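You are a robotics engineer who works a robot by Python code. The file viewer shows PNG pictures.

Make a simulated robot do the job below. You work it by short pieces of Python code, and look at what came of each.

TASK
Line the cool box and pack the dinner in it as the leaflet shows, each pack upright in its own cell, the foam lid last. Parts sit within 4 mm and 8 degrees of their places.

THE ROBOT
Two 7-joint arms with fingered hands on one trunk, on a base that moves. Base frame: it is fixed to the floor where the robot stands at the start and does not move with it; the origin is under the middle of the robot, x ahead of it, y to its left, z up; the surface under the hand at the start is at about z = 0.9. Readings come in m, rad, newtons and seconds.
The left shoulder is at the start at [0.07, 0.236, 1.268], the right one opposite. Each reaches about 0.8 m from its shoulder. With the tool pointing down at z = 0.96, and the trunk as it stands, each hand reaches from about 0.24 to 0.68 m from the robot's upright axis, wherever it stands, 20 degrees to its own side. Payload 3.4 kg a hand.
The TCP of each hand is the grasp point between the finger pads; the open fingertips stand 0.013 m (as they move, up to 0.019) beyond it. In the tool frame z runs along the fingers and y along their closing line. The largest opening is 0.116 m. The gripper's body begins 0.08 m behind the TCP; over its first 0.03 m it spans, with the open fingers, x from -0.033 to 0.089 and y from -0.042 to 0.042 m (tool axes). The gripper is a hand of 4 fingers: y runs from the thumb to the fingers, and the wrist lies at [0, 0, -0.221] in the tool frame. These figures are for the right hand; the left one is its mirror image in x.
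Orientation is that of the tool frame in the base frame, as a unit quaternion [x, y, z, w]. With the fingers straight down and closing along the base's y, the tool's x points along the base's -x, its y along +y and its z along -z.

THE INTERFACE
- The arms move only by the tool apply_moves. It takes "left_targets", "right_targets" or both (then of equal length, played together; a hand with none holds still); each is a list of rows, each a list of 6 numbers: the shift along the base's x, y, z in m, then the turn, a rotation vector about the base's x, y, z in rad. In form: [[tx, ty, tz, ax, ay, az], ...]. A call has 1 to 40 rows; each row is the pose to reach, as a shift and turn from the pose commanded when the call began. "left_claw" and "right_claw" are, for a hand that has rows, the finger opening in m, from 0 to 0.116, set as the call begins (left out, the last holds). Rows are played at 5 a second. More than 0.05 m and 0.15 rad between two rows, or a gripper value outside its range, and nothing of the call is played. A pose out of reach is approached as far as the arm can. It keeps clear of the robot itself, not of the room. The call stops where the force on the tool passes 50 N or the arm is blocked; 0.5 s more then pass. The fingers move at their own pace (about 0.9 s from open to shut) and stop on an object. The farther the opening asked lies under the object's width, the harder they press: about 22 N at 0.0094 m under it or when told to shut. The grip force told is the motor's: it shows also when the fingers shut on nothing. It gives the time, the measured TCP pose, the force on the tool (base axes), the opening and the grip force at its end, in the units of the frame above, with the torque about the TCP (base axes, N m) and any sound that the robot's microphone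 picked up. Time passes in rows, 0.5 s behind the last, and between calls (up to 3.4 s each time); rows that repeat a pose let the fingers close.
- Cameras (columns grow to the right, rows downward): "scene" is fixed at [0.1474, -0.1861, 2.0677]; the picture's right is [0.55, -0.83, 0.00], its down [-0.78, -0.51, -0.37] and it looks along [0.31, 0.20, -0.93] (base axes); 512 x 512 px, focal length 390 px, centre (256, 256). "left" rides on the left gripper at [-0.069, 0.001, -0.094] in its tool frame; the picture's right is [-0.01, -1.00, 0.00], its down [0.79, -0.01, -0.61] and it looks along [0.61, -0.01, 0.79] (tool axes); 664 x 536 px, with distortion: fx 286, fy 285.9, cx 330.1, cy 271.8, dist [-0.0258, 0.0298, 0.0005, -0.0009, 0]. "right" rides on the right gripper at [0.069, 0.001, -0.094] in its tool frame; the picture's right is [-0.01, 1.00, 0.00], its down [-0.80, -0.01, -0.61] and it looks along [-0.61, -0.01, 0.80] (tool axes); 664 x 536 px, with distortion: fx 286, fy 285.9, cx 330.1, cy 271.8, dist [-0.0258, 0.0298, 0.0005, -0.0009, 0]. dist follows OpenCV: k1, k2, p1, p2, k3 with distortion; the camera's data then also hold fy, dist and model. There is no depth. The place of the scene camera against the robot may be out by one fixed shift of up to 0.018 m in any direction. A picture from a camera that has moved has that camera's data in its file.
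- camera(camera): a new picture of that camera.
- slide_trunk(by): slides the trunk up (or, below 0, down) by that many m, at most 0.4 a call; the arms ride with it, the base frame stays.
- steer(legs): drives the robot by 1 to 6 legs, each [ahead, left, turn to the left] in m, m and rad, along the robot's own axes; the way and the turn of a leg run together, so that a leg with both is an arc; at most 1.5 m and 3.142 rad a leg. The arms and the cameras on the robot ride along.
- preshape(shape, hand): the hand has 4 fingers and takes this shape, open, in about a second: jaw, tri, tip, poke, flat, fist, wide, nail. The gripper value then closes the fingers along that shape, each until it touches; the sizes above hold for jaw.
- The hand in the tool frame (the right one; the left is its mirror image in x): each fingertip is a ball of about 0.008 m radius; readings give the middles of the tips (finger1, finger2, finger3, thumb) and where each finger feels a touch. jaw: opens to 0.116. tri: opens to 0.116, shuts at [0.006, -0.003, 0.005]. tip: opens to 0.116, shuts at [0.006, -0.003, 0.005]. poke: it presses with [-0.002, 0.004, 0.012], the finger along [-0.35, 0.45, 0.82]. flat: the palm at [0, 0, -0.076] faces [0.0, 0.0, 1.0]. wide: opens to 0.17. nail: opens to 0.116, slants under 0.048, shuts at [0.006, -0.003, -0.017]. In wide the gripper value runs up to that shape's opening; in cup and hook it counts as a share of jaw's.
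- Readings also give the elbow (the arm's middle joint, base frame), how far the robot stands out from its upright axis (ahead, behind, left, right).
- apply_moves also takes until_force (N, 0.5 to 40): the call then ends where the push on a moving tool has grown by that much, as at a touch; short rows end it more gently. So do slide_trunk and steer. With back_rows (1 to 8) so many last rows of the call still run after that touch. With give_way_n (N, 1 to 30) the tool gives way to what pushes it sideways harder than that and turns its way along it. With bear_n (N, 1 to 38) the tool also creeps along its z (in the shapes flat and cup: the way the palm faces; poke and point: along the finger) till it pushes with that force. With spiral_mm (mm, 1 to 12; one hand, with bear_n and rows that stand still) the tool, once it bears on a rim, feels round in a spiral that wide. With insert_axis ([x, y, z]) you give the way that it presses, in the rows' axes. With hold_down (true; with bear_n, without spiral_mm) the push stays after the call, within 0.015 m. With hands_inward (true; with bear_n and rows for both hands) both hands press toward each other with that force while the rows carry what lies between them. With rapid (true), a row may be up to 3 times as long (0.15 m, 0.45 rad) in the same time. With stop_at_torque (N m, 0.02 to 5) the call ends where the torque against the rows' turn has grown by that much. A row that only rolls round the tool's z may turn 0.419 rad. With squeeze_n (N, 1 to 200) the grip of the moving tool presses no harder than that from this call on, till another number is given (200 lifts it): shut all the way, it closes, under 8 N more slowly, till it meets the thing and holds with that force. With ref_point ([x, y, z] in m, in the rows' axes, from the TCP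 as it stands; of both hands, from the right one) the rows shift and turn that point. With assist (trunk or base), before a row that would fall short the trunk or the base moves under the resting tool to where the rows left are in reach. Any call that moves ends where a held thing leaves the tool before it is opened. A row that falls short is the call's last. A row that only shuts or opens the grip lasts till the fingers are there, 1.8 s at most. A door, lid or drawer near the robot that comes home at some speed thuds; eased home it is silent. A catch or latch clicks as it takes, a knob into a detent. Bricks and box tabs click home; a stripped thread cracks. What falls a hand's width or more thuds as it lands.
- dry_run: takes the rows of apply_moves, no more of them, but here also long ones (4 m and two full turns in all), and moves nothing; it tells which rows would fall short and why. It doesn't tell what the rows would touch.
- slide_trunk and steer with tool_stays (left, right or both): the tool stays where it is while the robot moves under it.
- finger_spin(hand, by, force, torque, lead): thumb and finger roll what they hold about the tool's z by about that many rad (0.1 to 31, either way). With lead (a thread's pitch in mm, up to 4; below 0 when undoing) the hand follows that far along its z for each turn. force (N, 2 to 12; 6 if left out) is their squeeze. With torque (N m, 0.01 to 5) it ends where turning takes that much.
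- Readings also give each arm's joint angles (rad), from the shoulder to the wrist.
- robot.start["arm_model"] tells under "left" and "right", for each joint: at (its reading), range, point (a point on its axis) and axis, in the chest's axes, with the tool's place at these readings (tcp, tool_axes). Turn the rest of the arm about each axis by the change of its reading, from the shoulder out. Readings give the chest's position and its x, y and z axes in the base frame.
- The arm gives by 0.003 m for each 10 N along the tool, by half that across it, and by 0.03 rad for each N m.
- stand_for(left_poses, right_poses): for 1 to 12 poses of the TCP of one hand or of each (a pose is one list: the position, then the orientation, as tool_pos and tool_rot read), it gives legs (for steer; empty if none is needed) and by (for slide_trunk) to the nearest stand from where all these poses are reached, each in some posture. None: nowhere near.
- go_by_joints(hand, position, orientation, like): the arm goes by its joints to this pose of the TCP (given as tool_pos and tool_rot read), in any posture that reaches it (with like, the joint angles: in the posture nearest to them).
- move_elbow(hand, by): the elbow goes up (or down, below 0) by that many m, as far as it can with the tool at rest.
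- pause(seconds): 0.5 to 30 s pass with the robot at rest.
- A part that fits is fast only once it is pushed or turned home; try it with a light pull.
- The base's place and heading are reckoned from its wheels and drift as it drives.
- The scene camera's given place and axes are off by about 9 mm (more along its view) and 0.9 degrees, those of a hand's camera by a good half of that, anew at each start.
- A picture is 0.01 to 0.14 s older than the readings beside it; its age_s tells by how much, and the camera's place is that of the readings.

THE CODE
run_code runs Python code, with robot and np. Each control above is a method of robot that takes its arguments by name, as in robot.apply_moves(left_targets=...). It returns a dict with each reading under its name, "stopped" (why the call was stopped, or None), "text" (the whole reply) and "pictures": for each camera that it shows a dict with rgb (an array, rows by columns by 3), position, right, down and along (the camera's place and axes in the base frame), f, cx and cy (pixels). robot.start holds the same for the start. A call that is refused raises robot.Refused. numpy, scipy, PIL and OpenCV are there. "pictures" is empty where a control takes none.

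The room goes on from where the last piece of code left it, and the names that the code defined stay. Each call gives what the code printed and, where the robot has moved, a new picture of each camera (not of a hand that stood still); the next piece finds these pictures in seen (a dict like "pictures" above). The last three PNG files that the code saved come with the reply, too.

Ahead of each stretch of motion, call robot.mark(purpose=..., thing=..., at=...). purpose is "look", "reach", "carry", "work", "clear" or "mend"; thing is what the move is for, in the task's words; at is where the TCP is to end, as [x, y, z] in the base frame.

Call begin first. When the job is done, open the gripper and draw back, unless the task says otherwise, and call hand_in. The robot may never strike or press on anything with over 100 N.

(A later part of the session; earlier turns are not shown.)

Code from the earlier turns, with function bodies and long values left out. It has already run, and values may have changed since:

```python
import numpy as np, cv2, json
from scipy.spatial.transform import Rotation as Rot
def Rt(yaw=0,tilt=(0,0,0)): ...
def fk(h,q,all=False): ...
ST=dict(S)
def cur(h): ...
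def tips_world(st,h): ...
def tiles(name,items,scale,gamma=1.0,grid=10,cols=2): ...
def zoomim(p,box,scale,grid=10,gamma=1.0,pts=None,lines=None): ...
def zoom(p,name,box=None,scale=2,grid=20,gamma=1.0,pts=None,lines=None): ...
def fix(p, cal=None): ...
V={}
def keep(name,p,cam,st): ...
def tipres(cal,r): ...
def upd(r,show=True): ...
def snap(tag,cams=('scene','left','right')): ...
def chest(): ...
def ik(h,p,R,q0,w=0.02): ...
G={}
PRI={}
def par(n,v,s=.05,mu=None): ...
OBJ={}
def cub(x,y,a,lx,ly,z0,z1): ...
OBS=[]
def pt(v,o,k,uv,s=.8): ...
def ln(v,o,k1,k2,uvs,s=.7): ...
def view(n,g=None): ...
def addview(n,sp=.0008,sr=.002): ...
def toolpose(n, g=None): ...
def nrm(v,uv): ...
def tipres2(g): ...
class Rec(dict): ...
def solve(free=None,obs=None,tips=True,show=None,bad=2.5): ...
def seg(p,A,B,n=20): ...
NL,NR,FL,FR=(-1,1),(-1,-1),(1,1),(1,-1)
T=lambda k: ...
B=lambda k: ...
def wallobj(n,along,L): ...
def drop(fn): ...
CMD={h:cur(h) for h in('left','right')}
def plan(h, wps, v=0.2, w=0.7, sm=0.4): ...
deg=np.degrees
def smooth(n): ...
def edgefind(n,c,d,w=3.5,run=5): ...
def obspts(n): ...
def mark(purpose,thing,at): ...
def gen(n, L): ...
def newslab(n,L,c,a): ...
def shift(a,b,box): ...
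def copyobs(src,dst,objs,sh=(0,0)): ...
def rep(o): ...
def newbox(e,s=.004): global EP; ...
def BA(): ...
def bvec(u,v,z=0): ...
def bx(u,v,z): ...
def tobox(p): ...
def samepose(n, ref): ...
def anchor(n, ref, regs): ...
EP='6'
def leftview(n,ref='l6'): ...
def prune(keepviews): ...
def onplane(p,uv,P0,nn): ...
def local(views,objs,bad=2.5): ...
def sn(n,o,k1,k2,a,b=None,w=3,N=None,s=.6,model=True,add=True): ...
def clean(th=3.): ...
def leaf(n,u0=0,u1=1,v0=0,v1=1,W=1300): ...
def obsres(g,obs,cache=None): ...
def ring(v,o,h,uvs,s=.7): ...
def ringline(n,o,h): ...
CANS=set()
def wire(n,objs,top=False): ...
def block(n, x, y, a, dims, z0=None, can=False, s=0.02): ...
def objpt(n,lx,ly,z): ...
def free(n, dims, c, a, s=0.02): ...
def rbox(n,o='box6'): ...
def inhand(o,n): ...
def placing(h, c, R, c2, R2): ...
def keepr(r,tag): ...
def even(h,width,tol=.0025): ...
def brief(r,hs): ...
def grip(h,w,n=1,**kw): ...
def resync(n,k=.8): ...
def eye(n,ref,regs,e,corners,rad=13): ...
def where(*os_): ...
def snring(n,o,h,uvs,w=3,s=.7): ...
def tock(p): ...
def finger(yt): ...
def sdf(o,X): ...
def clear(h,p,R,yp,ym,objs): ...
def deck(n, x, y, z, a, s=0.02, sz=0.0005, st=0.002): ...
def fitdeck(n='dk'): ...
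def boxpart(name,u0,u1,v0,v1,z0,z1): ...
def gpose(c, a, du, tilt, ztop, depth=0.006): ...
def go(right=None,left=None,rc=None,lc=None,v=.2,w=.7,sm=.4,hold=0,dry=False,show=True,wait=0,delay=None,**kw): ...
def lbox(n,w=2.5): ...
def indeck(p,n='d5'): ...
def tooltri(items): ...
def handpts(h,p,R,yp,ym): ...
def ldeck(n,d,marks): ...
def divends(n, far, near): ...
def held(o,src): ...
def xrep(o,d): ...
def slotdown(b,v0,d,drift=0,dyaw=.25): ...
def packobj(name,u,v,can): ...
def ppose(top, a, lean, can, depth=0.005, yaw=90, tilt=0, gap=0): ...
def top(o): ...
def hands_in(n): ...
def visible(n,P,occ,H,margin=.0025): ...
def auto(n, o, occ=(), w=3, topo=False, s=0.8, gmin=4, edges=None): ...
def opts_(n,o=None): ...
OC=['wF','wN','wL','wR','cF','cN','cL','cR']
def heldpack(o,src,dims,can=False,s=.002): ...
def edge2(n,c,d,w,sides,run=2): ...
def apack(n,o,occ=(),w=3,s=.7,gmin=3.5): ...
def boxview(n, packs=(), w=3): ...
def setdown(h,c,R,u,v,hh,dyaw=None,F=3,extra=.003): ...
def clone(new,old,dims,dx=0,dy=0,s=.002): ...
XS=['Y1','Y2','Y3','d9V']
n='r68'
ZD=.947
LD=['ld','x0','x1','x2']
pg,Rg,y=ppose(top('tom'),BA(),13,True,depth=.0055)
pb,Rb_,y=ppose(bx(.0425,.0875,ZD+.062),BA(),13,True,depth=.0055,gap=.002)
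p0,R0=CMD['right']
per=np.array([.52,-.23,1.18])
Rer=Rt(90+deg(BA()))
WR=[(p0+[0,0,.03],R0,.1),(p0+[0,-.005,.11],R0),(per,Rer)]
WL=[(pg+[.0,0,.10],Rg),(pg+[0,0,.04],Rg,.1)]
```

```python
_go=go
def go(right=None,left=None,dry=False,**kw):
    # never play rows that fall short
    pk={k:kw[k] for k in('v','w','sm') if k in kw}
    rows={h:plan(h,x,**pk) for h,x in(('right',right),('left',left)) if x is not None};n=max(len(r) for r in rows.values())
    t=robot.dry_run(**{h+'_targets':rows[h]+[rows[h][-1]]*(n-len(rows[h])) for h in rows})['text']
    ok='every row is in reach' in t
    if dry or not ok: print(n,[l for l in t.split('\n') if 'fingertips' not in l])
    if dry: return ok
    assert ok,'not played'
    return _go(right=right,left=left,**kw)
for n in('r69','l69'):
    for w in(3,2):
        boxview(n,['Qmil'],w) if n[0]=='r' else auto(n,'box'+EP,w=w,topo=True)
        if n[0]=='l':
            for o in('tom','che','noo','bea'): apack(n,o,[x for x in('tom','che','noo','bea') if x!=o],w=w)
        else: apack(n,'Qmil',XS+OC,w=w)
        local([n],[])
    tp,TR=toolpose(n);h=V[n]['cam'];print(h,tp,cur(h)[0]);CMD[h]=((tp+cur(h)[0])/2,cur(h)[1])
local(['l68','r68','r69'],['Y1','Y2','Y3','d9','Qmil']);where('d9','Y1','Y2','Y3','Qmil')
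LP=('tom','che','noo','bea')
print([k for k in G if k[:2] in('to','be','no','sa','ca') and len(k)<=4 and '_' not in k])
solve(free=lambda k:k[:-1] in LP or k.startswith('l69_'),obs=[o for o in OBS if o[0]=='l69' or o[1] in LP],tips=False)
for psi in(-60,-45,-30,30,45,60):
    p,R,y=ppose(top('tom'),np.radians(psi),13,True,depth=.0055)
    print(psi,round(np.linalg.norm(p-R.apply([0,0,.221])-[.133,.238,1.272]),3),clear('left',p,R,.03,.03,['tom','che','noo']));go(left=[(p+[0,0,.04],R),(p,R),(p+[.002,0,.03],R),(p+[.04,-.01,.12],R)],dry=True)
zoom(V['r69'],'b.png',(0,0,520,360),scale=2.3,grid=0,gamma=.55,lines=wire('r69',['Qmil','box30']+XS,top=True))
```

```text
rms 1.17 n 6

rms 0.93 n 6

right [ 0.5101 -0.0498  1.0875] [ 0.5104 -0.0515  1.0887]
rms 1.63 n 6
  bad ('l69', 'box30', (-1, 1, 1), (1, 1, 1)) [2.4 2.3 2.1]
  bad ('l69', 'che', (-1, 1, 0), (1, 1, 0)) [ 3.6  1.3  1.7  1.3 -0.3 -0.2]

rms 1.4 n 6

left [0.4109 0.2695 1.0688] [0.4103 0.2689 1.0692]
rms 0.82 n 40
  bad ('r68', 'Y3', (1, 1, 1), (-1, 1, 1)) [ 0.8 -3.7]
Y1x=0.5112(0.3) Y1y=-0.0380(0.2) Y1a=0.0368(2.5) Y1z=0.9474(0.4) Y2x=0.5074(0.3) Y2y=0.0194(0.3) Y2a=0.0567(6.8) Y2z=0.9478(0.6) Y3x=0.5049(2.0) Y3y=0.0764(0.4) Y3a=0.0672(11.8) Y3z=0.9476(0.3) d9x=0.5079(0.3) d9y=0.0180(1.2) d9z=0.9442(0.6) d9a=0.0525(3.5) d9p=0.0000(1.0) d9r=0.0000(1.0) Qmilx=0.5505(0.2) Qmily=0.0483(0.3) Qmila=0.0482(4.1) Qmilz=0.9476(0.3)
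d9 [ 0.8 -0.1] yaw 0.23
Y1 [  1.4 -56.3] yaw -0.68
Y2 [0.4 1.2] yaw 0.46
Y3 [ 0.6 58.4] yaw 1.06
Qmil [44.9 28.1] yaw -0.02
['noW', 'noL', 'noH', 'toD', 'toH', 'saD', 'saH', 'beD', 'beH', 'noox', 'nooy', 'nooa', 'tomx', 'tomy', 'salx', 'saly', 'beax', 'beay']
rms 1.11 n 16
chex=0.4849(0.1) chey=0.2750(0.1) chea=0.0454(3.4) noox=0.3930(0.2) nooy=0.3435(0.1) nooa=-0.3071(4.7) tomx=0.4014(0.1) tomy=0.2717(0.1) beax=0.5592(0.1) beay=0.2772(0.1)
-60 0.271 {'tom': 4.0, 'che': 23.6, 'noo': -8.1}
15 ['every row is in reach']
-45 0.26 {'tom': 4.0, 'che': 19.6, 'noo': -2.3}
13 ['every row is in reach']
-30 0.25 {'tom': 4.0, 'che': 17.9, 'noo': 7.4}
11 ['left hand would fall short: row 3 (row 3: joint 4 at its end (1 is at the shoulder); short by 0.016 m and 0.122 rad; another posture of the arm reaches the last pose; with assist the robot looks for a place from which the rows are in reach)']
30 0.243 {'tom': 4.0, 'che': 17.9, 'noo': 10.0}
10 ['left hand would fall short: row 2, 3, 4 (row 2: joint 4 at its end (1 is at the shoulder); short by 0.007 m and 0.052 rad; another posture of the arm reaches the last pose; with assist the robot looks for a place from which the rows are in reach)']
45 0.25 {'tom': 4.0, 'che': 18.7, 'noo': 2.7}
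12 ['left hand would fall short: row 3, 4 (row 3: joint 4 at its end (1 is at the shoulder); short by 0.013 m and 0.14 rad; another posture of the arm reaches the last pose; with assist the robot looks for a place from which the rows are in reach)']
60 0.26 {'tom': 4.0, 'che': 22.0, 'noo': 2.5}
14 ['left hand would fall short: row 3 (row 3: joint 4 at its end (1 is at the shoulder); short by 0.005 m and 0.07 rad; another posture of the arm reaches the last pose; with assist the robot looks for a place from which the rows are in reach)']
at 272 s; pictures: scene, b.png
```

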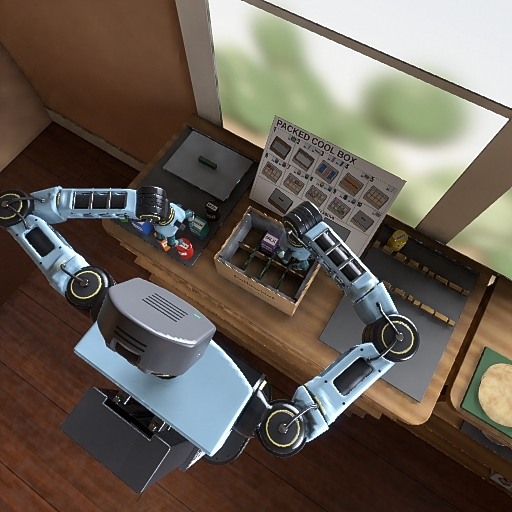

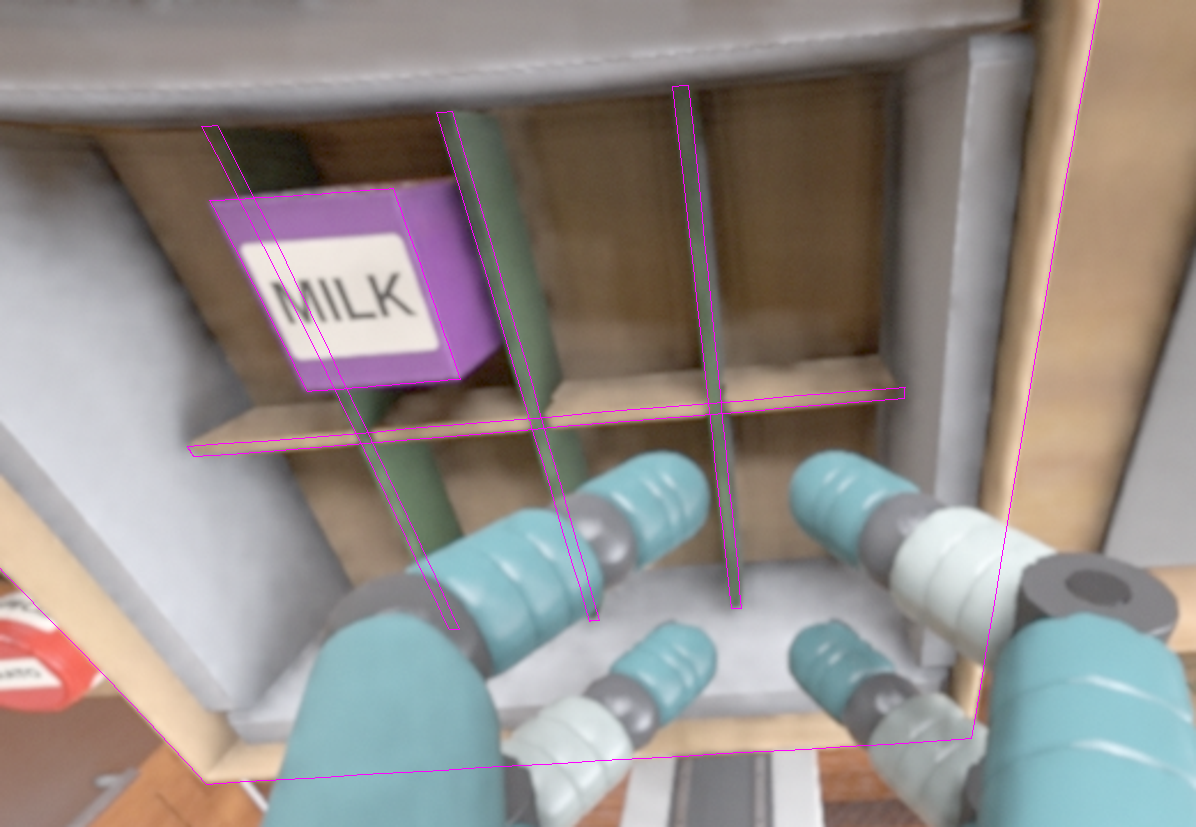

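```python
mark('reach','tomato',pg)
r=upd(robot.slide_trunk(by=.08,tool_stays='left'))
print(ST['chest position'])
for h in('left','right'): CMD[h]=cur(h)
pg,Rg,y=ppose(top('tom'),BA(),13,True,depth=.0055)
go(left=[(pg+[0,0,.04],Rg),(pg,Rg),(pg+[.002,0,.03],Rg),(pg+[.045,-.01,.12],Rg),(bx(.04,.0875,1.12),Rg)],dry=True)
```

```text
t=273.9 stopped=None
 l pos [0.41   0.2686 1.069 ] ypr [ 92.8   0.2 -11.6] F [-0.4, 0.3, -0.1] M [0.04, 0.0, -0.03] open 0.0445 grip 0.2
 r pos [ 0.5109 -0.0504  1.1684] ypr [178.6   0.    0.5] F [-0.3, 0.0, -0.2] M [0.0, -0.02, -0.03] open 0.0139 grip 0.2
[0.0649, 0.0012, 1.3536]
13 ['every row is in reach']
at 274 s; pictures: scene, right
```

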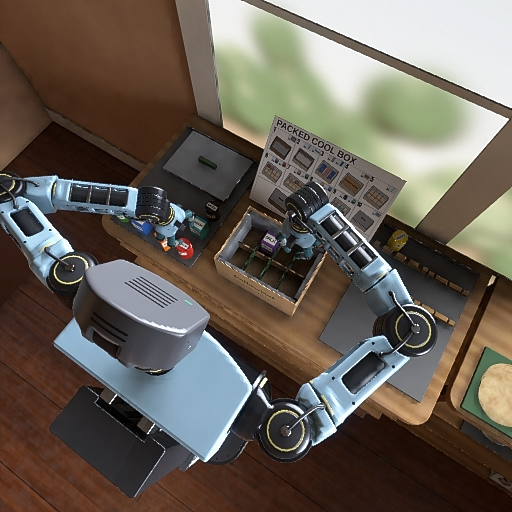

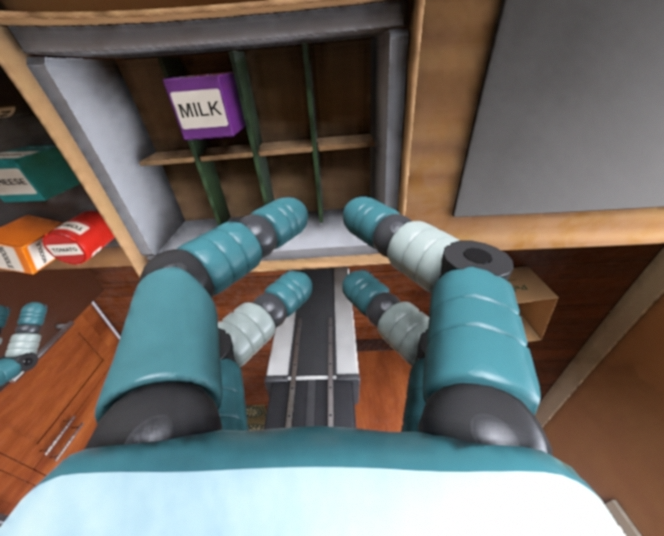

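```python
go(right=[(per,Rer)],left=[(pg+[0,0,.04],Rg,.12),(pg,Rg,.05)],rc=.116,squeeze_n=200)
def lookpack(tag,h,o,occ,pg,Rg,box=(170,120,490,380)):
    snap(tag,(h,));n=h[0]+tag;addview(n,.0013)
    for w in(5,3,2): c=apack(n,o,occ,w=w);local([n],[])
    tp,TR=toolpose(n);d=pg-tp;print(c,'hand is off by',np.round(-d*1000,1),'in tool',np.round(-TR.T@d*1000,1))
    zoom(V[n],'a.png',box,scale=3.6,grid=0,gamma=.7,lines=wire(n,[o]),pts=opts_(n));return d
d=lookpack('70','left','tom',[],pg,Rg)
snap('70',('right',));addview('r70',.0013)
zoom(V['r70'],'b.png',(210,200,450,420),scale=4.5,grid=10,gamma=.7,lines=wire('r70',['box30','Qmil']+XS,top=True))
```

```text
t=277.6 stopped=None
 r pos [ 0.5203 -0.2321  1.1786] ypr [92.4 -0.2 -0.2] F [-0.6, -0.3, -0.1] open 0.1161 grip 0.1 touch None
 l pos [0.4006 0.2707 0.9634] ypr [ 92.9  -0.1 -12.9] F [1.0, 0.0, -0.3] open 0.0445 grip 0.0 touch None
  r meas-cmd mm [ 0.3 -2.1 -1.4] deg [ 0.17 -0.16 -0.35]
  l meas-cmd mm [ 0.3 -0.9 -1.4] deg [0.08 0.09 0.08]
rms 1.66 n 6

rms 1.65 n 6

rms 1.65 n 6

32 hand is off by [-0.9  0.2  0.3] in tool [-0.3  0.8 -0.5]
at 278 s; pictures: scene, right, left, a.png, b.png
```

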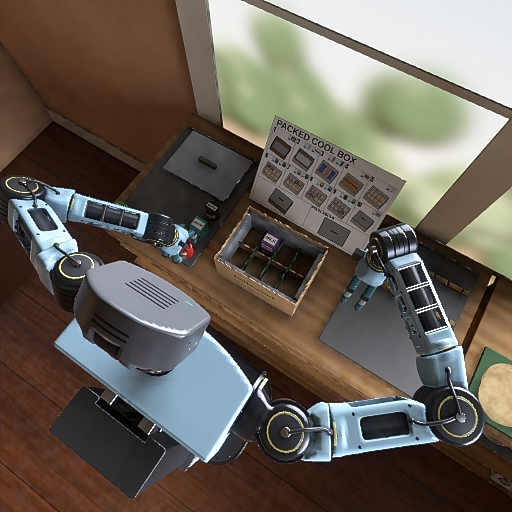

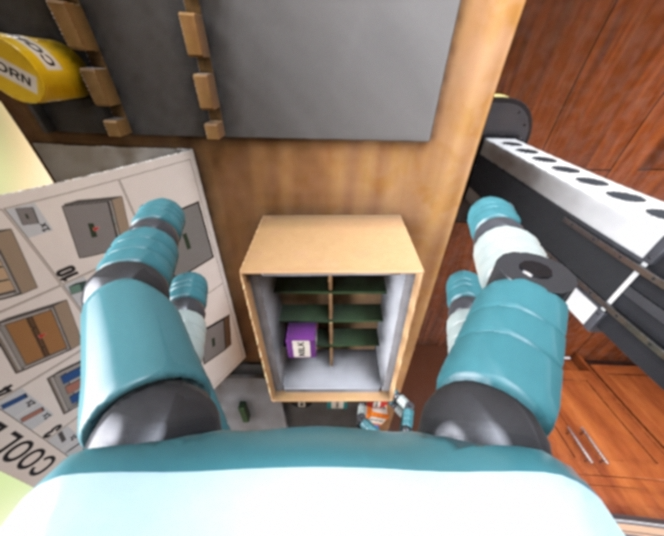

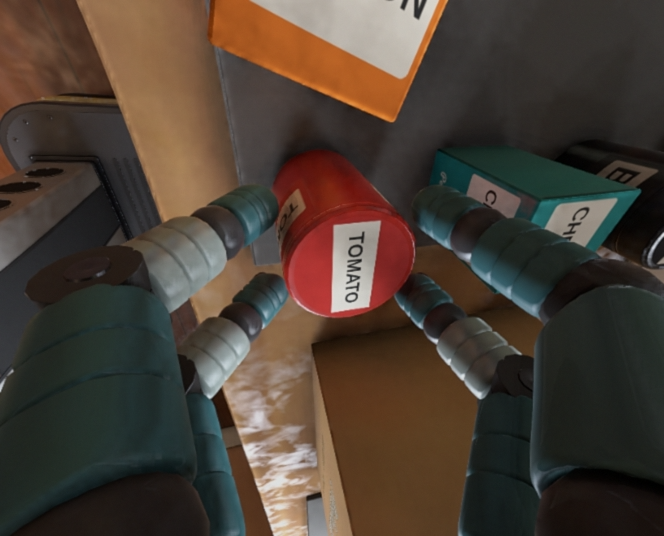

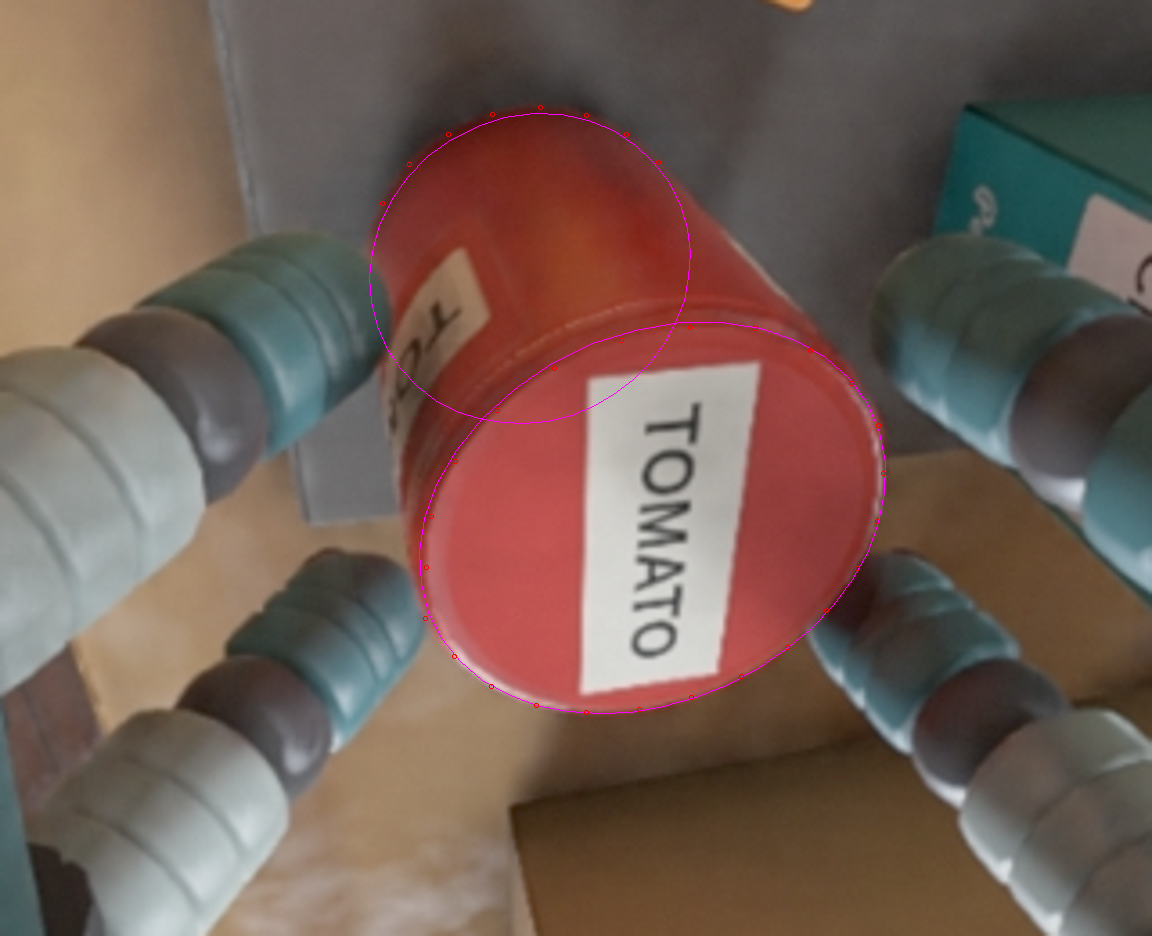

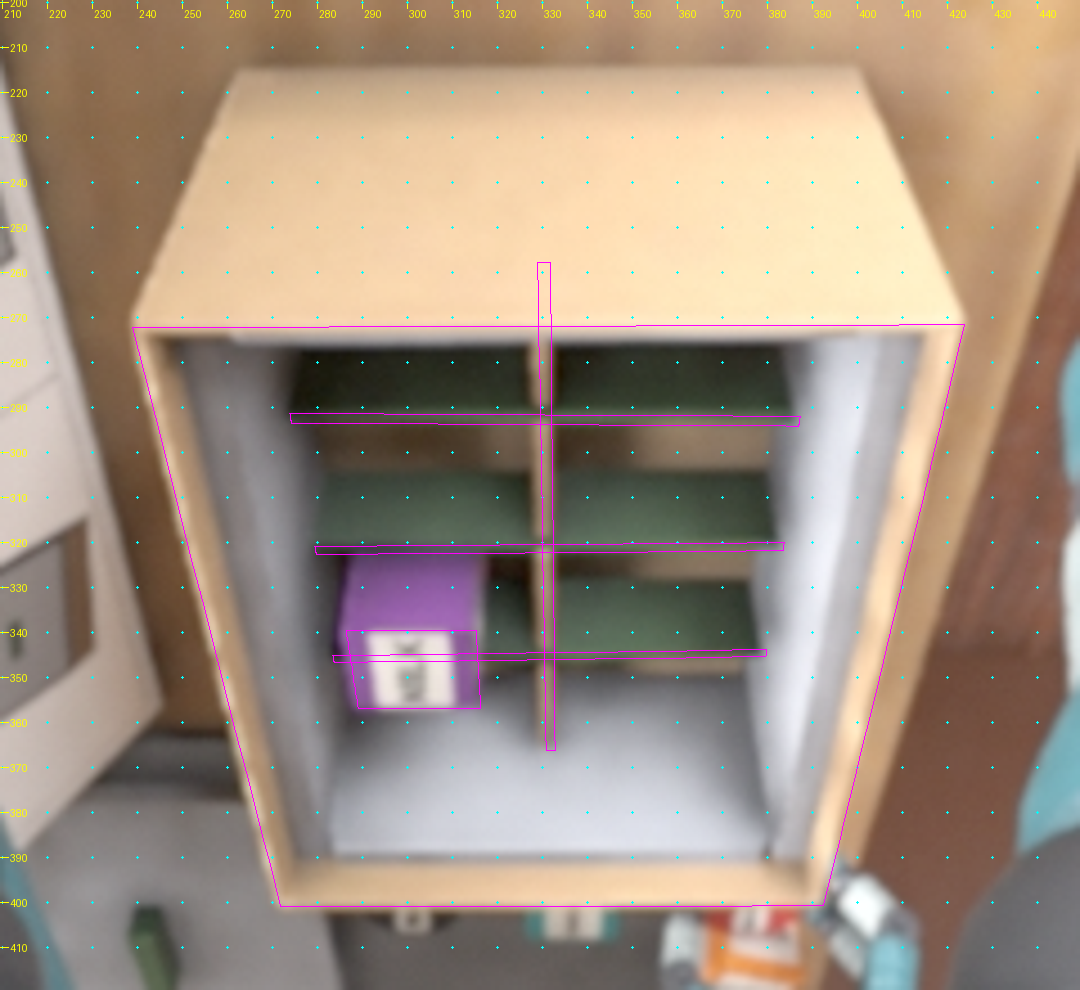

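```python
grip('left',0.0,squeeze_n=10)
print(ST['left_fingertips'])
snap('71',('left',));n='l71';samepose(n,'l70')
TO=('toD','toD','toH')
a=V['l70']['rgb'].astype(float);b=V['l71']['rgb'].astype(float)
for bx_ in((325,215,385,315),(280,145,370,200),(440,150,600,195)):
    try: print(shift('l70','l71',bx_))
    except Exception as e: print('fail')
zoom(V[n],'a.png',(170,120,490,380),scale=3.6,grid=0,gamma=.7,lines=wire(n,['tom']))
```

```text
t=278.9 stopped=None
 l pos [0.3991 0.2717 0.965 ] ypr [ 92.9  -0.1 -12.8] F [0.02, 0.04, 0.21] open 0.0309 grip 7.2 touch [[-0.0148, 0.0176, 0.0055], [0.0149, 0.0167, 0.0046], [0.0149, -0.0169, 0.0029], [-0.0155, -0.0175, 0.0034]]
[[-0.0191, 0.0229, 0.0045], [0.0195, 0.0219, 0.0037], [0.0194, -0.021, 0.0036], [-0.0191, -0.0221, 0.004]]
fail
(array([-0.3616,  0.9921], dtype=float32), 0.6071850738279285)
(array([1.2952, 1.4206], dtype=float32), 0.9183658986212738)
at 279 s; pictures: scene, left, a.png
```

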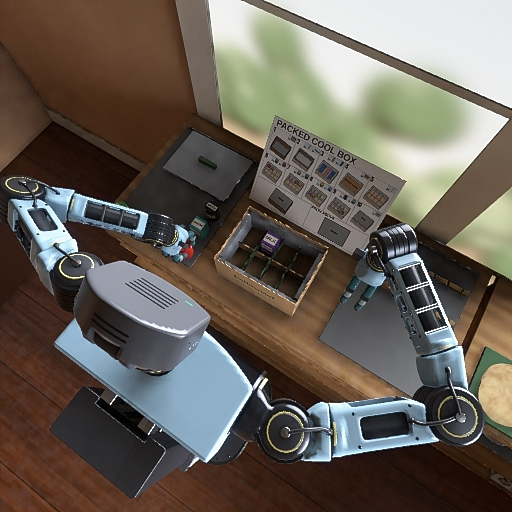

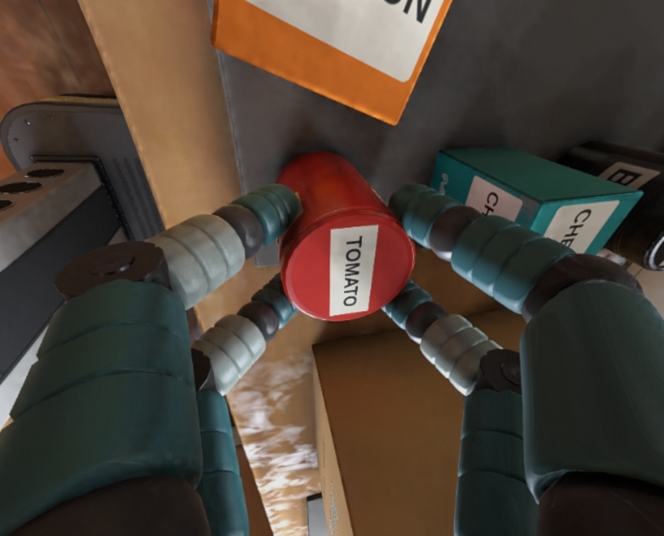

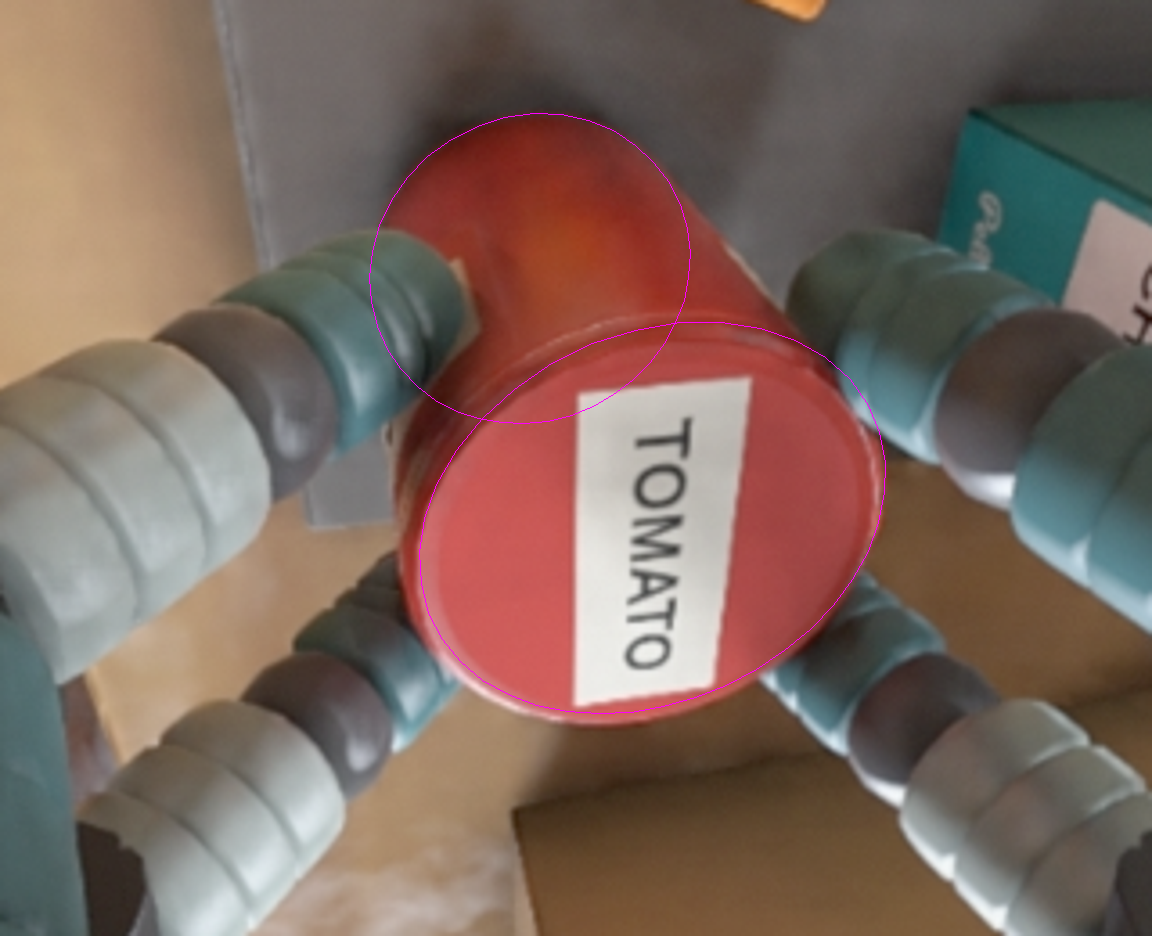

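```python
resync('l70',.8)
def carrypack(h,src,u,v,hh,via,name,dyaw=0,a0=None,comp=(0,0)):
    c0=OBJ[src](G)((0,0,.5));R00=Rot.from_euler('z',G[src+'a'] if a0 is None else a0)
    cs=bx(u,v,.988+hh/2)+[comp[0],comp[1],0]
    ph,Rh=placing(h,c0,R00,cs,Rot.from_euler('z',BA()+dyaw));p0,R0=CMD[h]
    W=via(p0,R0,ph,Rh)+[(ph+[0,0,.04],Rh,.12),(ph,Rh,.07)]
    mark('carry',name,ph-[0,0,.041]);go(**{h:W});return cs
cs=carrypack('left','tom',.042,.0875,G['toH'],lambda p0,R0,ph,Rh:[(p0+[.002,0,.03],R0,.08),(p0+[.025,-.005,.105],R0),(np.array([.48,.205,1.118]),Rh),(ph+[-.005,.01,.072],Rh)],'tomato',a0=BA())
print(ST['left_fingertips'])
snap('72');addview('r72',.0013);addview('l72',.0013)
def hoverobj(o,dims,cs,a,can):
    free(o,dims,cs,a,.004);PRI[o+'p']=(0,.05);PRI[o+'r']=(0,.05)
    if can: CANS.add(o);PRI[o+'a']=(a,1e-4)
hoverobj('to2',TO,cs,BA(),True)
zoom(V['l72'],'a.png',scale=1.8,grid=0,gamma=.6,lines=wire('l72',['to2'])+wire('l72',XS+['box30','Qmil'],top=True))
zoom(V['r72'],'b.png',(230,310,370,450),scale=7,grid=10,gamma=.8,lines=wire('r72',['to2'])+wire('r72',['box30'],top=True))
```

```text
resync left [-0.9  0.2  0.3] [-0.36 -0.11  0.17]
t=283.8 stopped=None
 l pos [0.5446 0.1064 1.0425] ypr [ 92.9  -0.1 -12.9] F [0.0, 0.0, -1.2] open 0.0292 grip 10.1 touch [[-0.016, 0.0173, 0.0054], [0.0157, 0.0164, 0.0047], [0.0155, -0.0171, 0.0028], [-0.0161, -0.0181, 0.003]]
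  l meas-cmd mm [ 1.6 -1.3 -1. ] deg [ 0.29  0.16 -0.02]
[[-0.0191, 0.0223, 0.004], [0.0193, 0.0209, 0.0042], [0.0194, -0.021, 0.0036], [-0.0191, -0.0221, 0.004]]
at 284 s; pictures: scene, left, a.png, b.png
```

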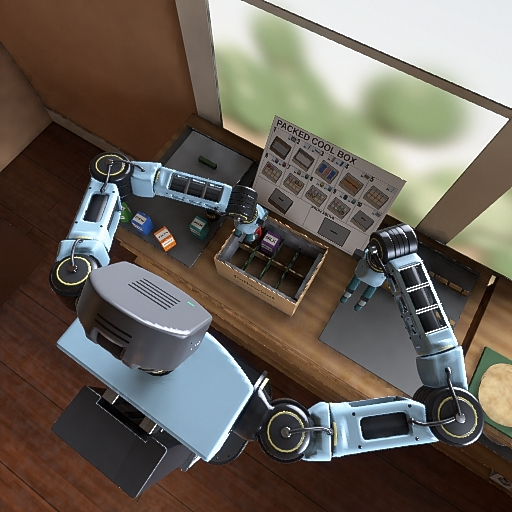

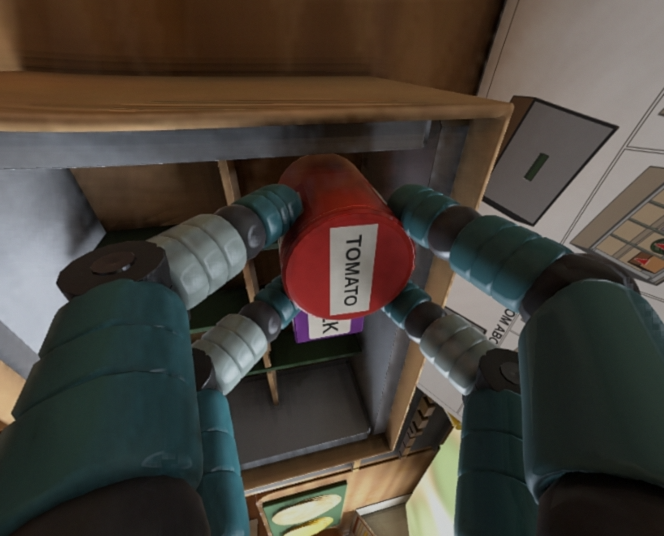

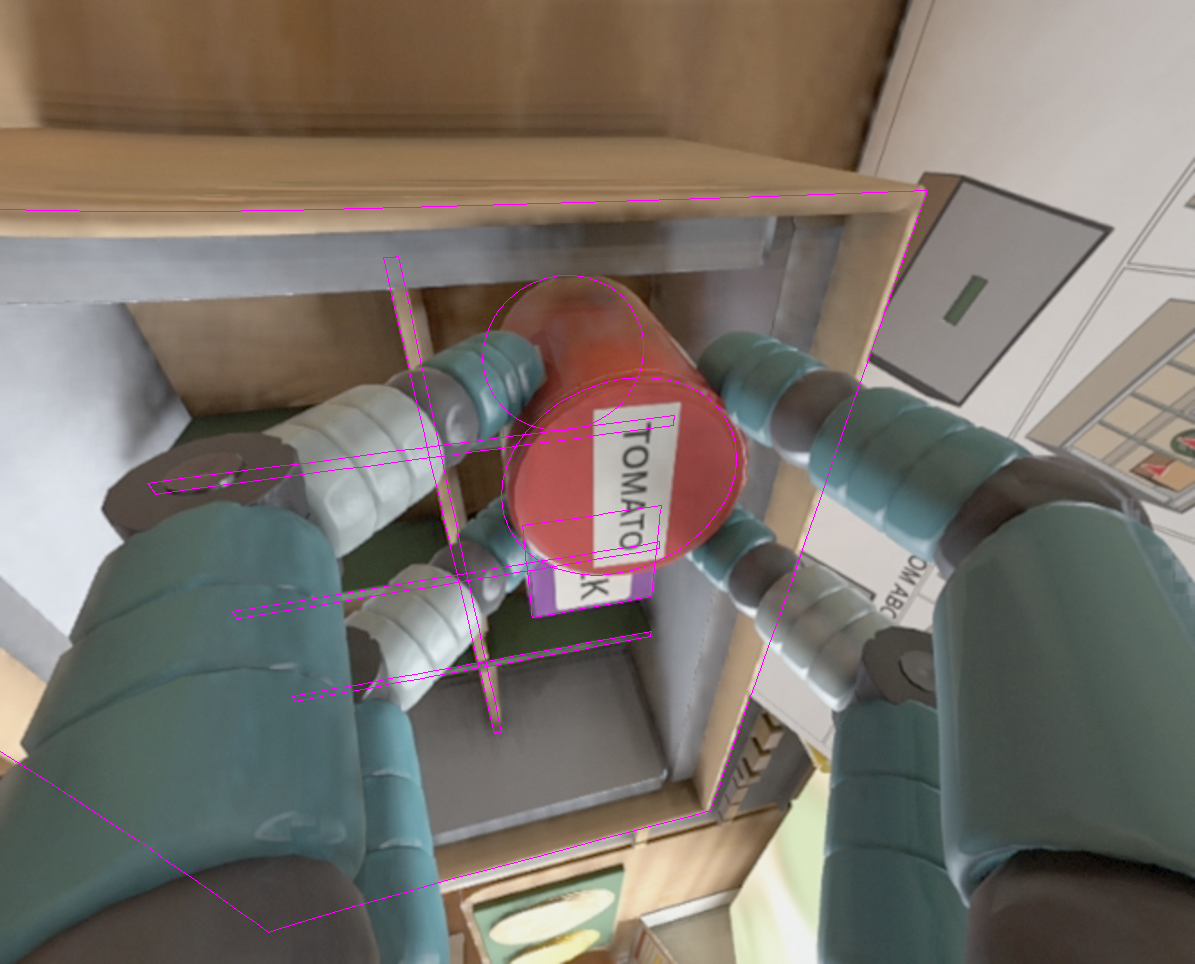

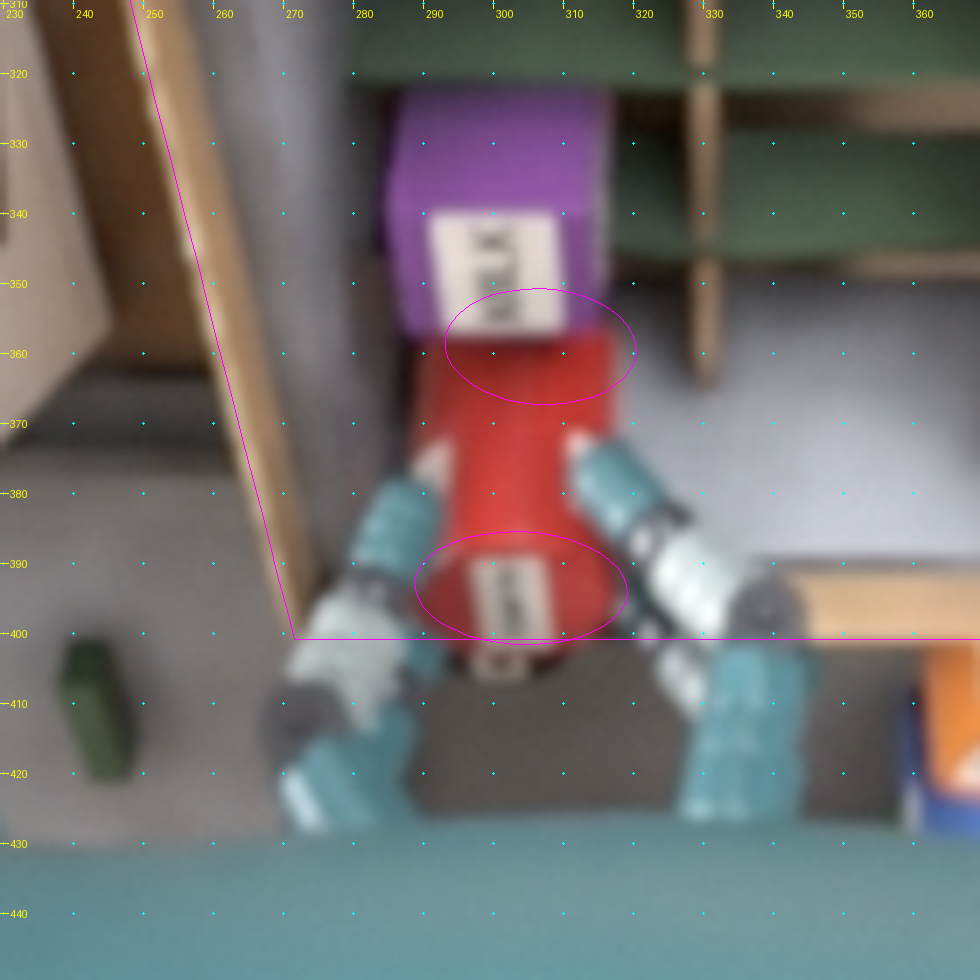

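```python
par('tau',.02,.03)
def taper(o):
    F0=OBJ[o]
    def F(g):
        f=F0(g);t=g['tau']
        return lambda k:f((k[0]*(1-t*k[2]),k[1]*(1-t*k[2]),k[2]))
    OBJ[o]=F
for o in('tom','sal','bea','cor','to2'): taper(o)
PRI['toD']=(.046,.0015)
for w in(3,2):
    for n in('l69','l70'): apack(n,'tom',w=w)
    solve(free=lambda k:k in('tau','toD','toH','tomx','tomy') or k.startswith('l70_'),obs=[o for o in OBS if o[0] in('l69','l70')],tips=False)
def rbox(n,packs=(),w=3):
    addview(n,.0013);auto(n,'box'+EP,list(packs),w=w,gmin=4,edges=[(T(NR),T(FR)),(T(NL),T(FL)),(T(NL),T(NR)),(T(FL),T(FR)),(B(NR),B(FR)),(B(NR),T(NR)),(B(FR),T(FR))])
    for o in XS: auto(n,o,[x for x in OC+XS if x!=o]+list(packs),w=1.5,topo=True,gmin=3,s=1.2)
PL=['Qmil']
def hoverfit(tag,o,ws=(5,3,2),own='l',oth='r'):
    for w in ws:
        boxview(own+tag,PL+[o],min(w,3));(rbox(oth+tag,PL+[o],min(w,2.5)) if oth=='r' else lbox(oth+tag))
        for n in(own+tag,oth+tag):
            for q in PL: apack(n,q,[x for x in PL+[o]+XS+OC if x!=q],w=2,s=1.)
            apack(n,o,PL+XS+OC,w=w if n[0]==own else min(w,3))
        local([own+tag,oth+tag],[o],bad=3.5)
    c,R=inhand(o,own+tag);print('bottom',np.round(tobox(OBJ[o](G)((0,0,0)))*1000,1),'top',np.round(tobox(OBJ[o](G)((0,0,1)))*1000,1));return c,R
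c,R=hoverfit('72','to2')
zoom(V['l72'],'a.png',(100,80,540,500),scale=2.5,grid=0,gamma=.6,lines=wire('l72',['to2'])+wire('l72',XS+['box30','Qmil'],top=True),pts=opts_('l72'))
zoom(V['r72'],'b.png',(230,310,370,450),scale=7,grid=0,gamma=.8,lines=wire('r72',['to2'])+wire('r72',['box30','Qmil','d9V'],top=True),pts=opts_('r72'))
```

```text
rms 1.21 n 11
toD=0.0454(0.3) toH=0.0635(0.6) tomx=0.4015(0.1) tomy=0.2725(0.2) tau=0.0231(4.5)
rms 1.16 n 11
toD=0.0452(0.3) toH=0.0636(0.6) tomx=0.4015(0.1) tomy=0.2725(0.2) tau=0.0233(4.6)
rms 1.21 n 18
to2x=0.5464(0.3) to2y=0.1073(0.2) to2z=1.0204(0.4) to2a=0.0486(0.1) to2p=-0.0204(5.2) to2r=-0.0225(5.7)
rms 0.95 n 18
to2x=0.5469(0.3) to2y=0.1077(0.2) to2z=1.0210(0.4) to2a=0.0486(0.1) to2p=-0.0190(5.4) to2r=-0.0142(5.7)
rms 0.89 n 18
to2x=0.5470(0.3) to2y=0.1076(0.2) to2z=1.0208(0.4) to2a=0.0486(0.1) to2p=-0.0175(5.4) to2r=-0.0130(5.8)
tool [0.5457 0.1074 1.0436] cmd [0.543  0.1077 1.0435] in hand [-0.1  3.8 22.6] obj in box [  44.2   87.5 1020.8] ypr [ 0.   -1.   -0.75]
bottom [ 44.8  87.1 989. ] top [  43.7   87.9 1052.6]
at 284 s; pictures: a.png, b.png
```

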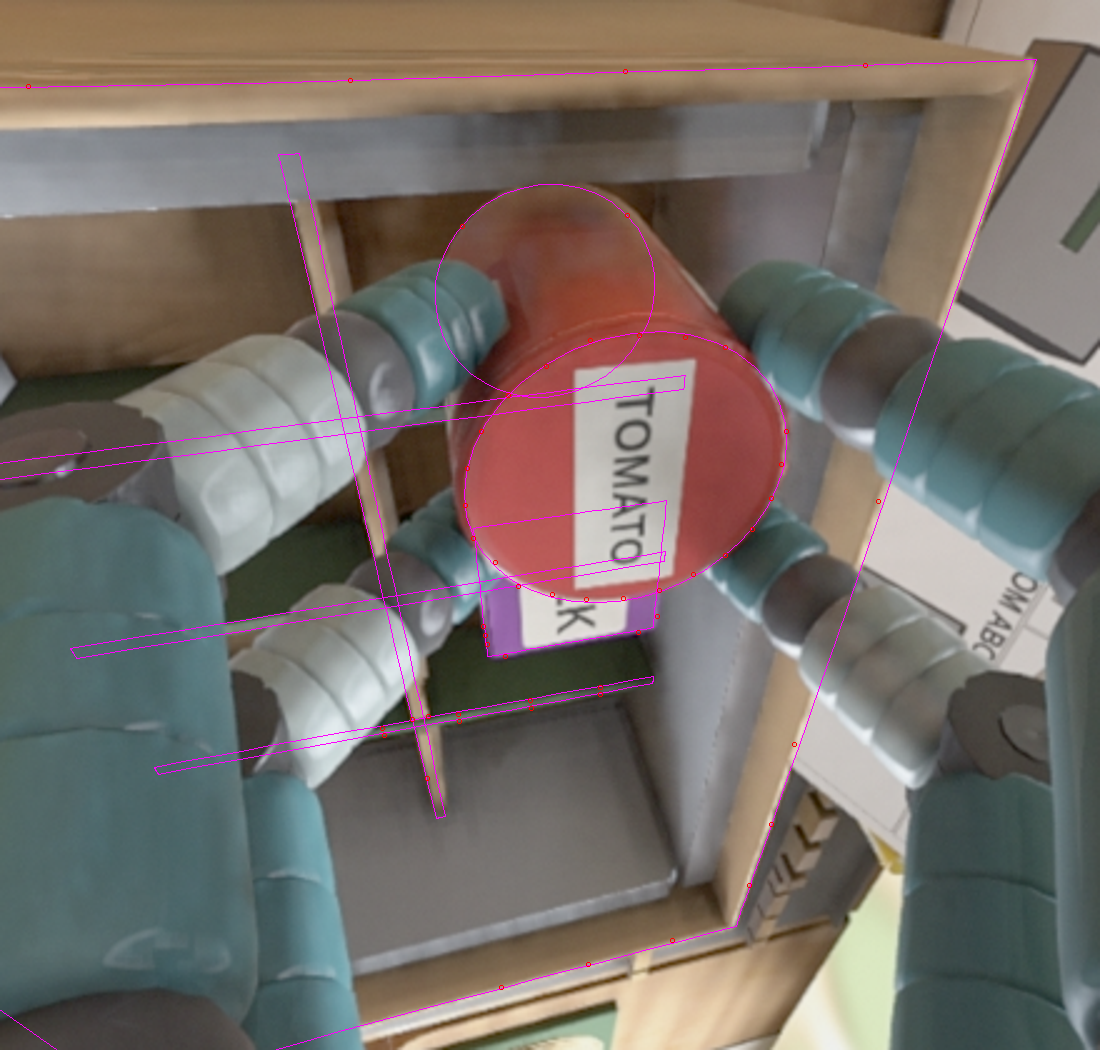

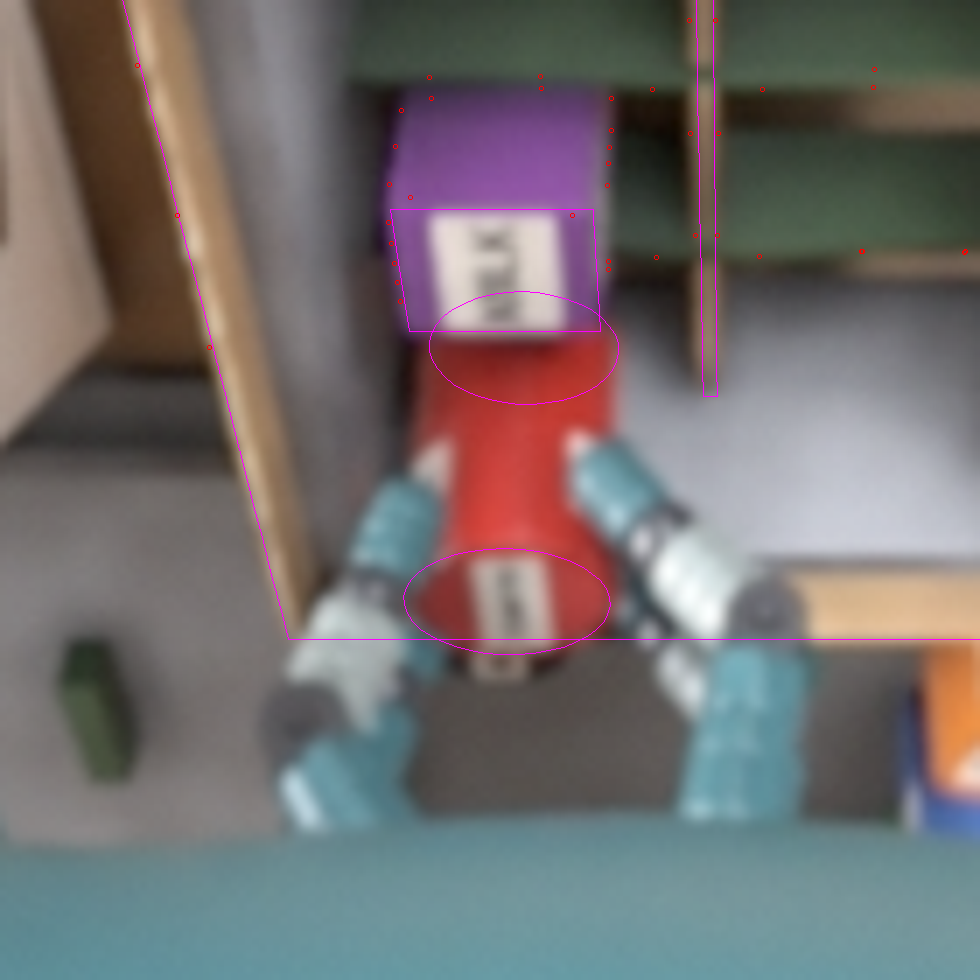

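```python
def lower(h,o,n,u,v,rel,dyaw=0,F=3,level=0.,play=True):
    f=OBJ[o](G);b=f((0,0,0));tp,TR=toolpose(n);p0,R0=CMD[h]
    Ro=Rot.from_euler('ZYX',[G[o+'a'],G[o+'p'],G[o+'r']]);up=Ro.apply([0,0,1]);ax=np.cross(up,[0,0,1])
    D=Rot.from_euler('z',dyaw)*Rot.from_rotvec(level*ax)
    tgt=bx(u,v,ZD);tp2=tgt+D.apply(tp-b);y=rel/2+.008
    print('released room',{k:x for k,x in clear(h,tp2,D*Rot.from_matrix(TR),y,y,OC+LD+PL).items() if x<12})
    if not play: return
    p2=p0+tp2-tp;p1=p2+[0,0,b[2]-ZD-.004];z0=cur(h)[0][2]
    r=go(**{h:[(p1,D*R0,.02),(p2-[0,0,.003],D*R0,.025)]},sm=.2,until_force=F)
    print('went down',round((z0-cur(h)[0][2])*1000,1),'expected',round((tp[2]-tp2[2])*1000,1));return r
lower('left','to2','l72',.0425,.0875,.036)
snap('73');addview('r73',.0013);addview('l73',.0013)
zoom(V['r73'],'b.png',(230,300,370,440),scale=7,grid=10,gamma=.8)
```

```text
released room {'wF': 0.8, 'wL': 2.4, 'cF': 10.3, 'ld': 8.5, 'x2': 4.7}
t=286.7 stopped=stopped in row 11 (left hand): the force on the tool changed by as much as was asked; the commanded pose now lies on the row's line, as far along as the tool got
 l pos [0.5412 0.1074 1.0017] ypr [ 92.7  -0.1 -12.8] F [1.0, 0.3, 0.7] open 0.0293 grip 10.3 touch [[-0.0161, 0.0158, 0.0047], [0.016, 0.0163, 0.0058], [0.0148, -0.0166, 0.0028], [-0.0156, -0.018, 0.0029]]
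  l meas-cmd mm [ 0.5 -0.6 -0. ] deg [ 0.31  0.32 -0.18]
went down 40.8 expected 42.0
at 287 s; pictures: scene, left, b.png
```

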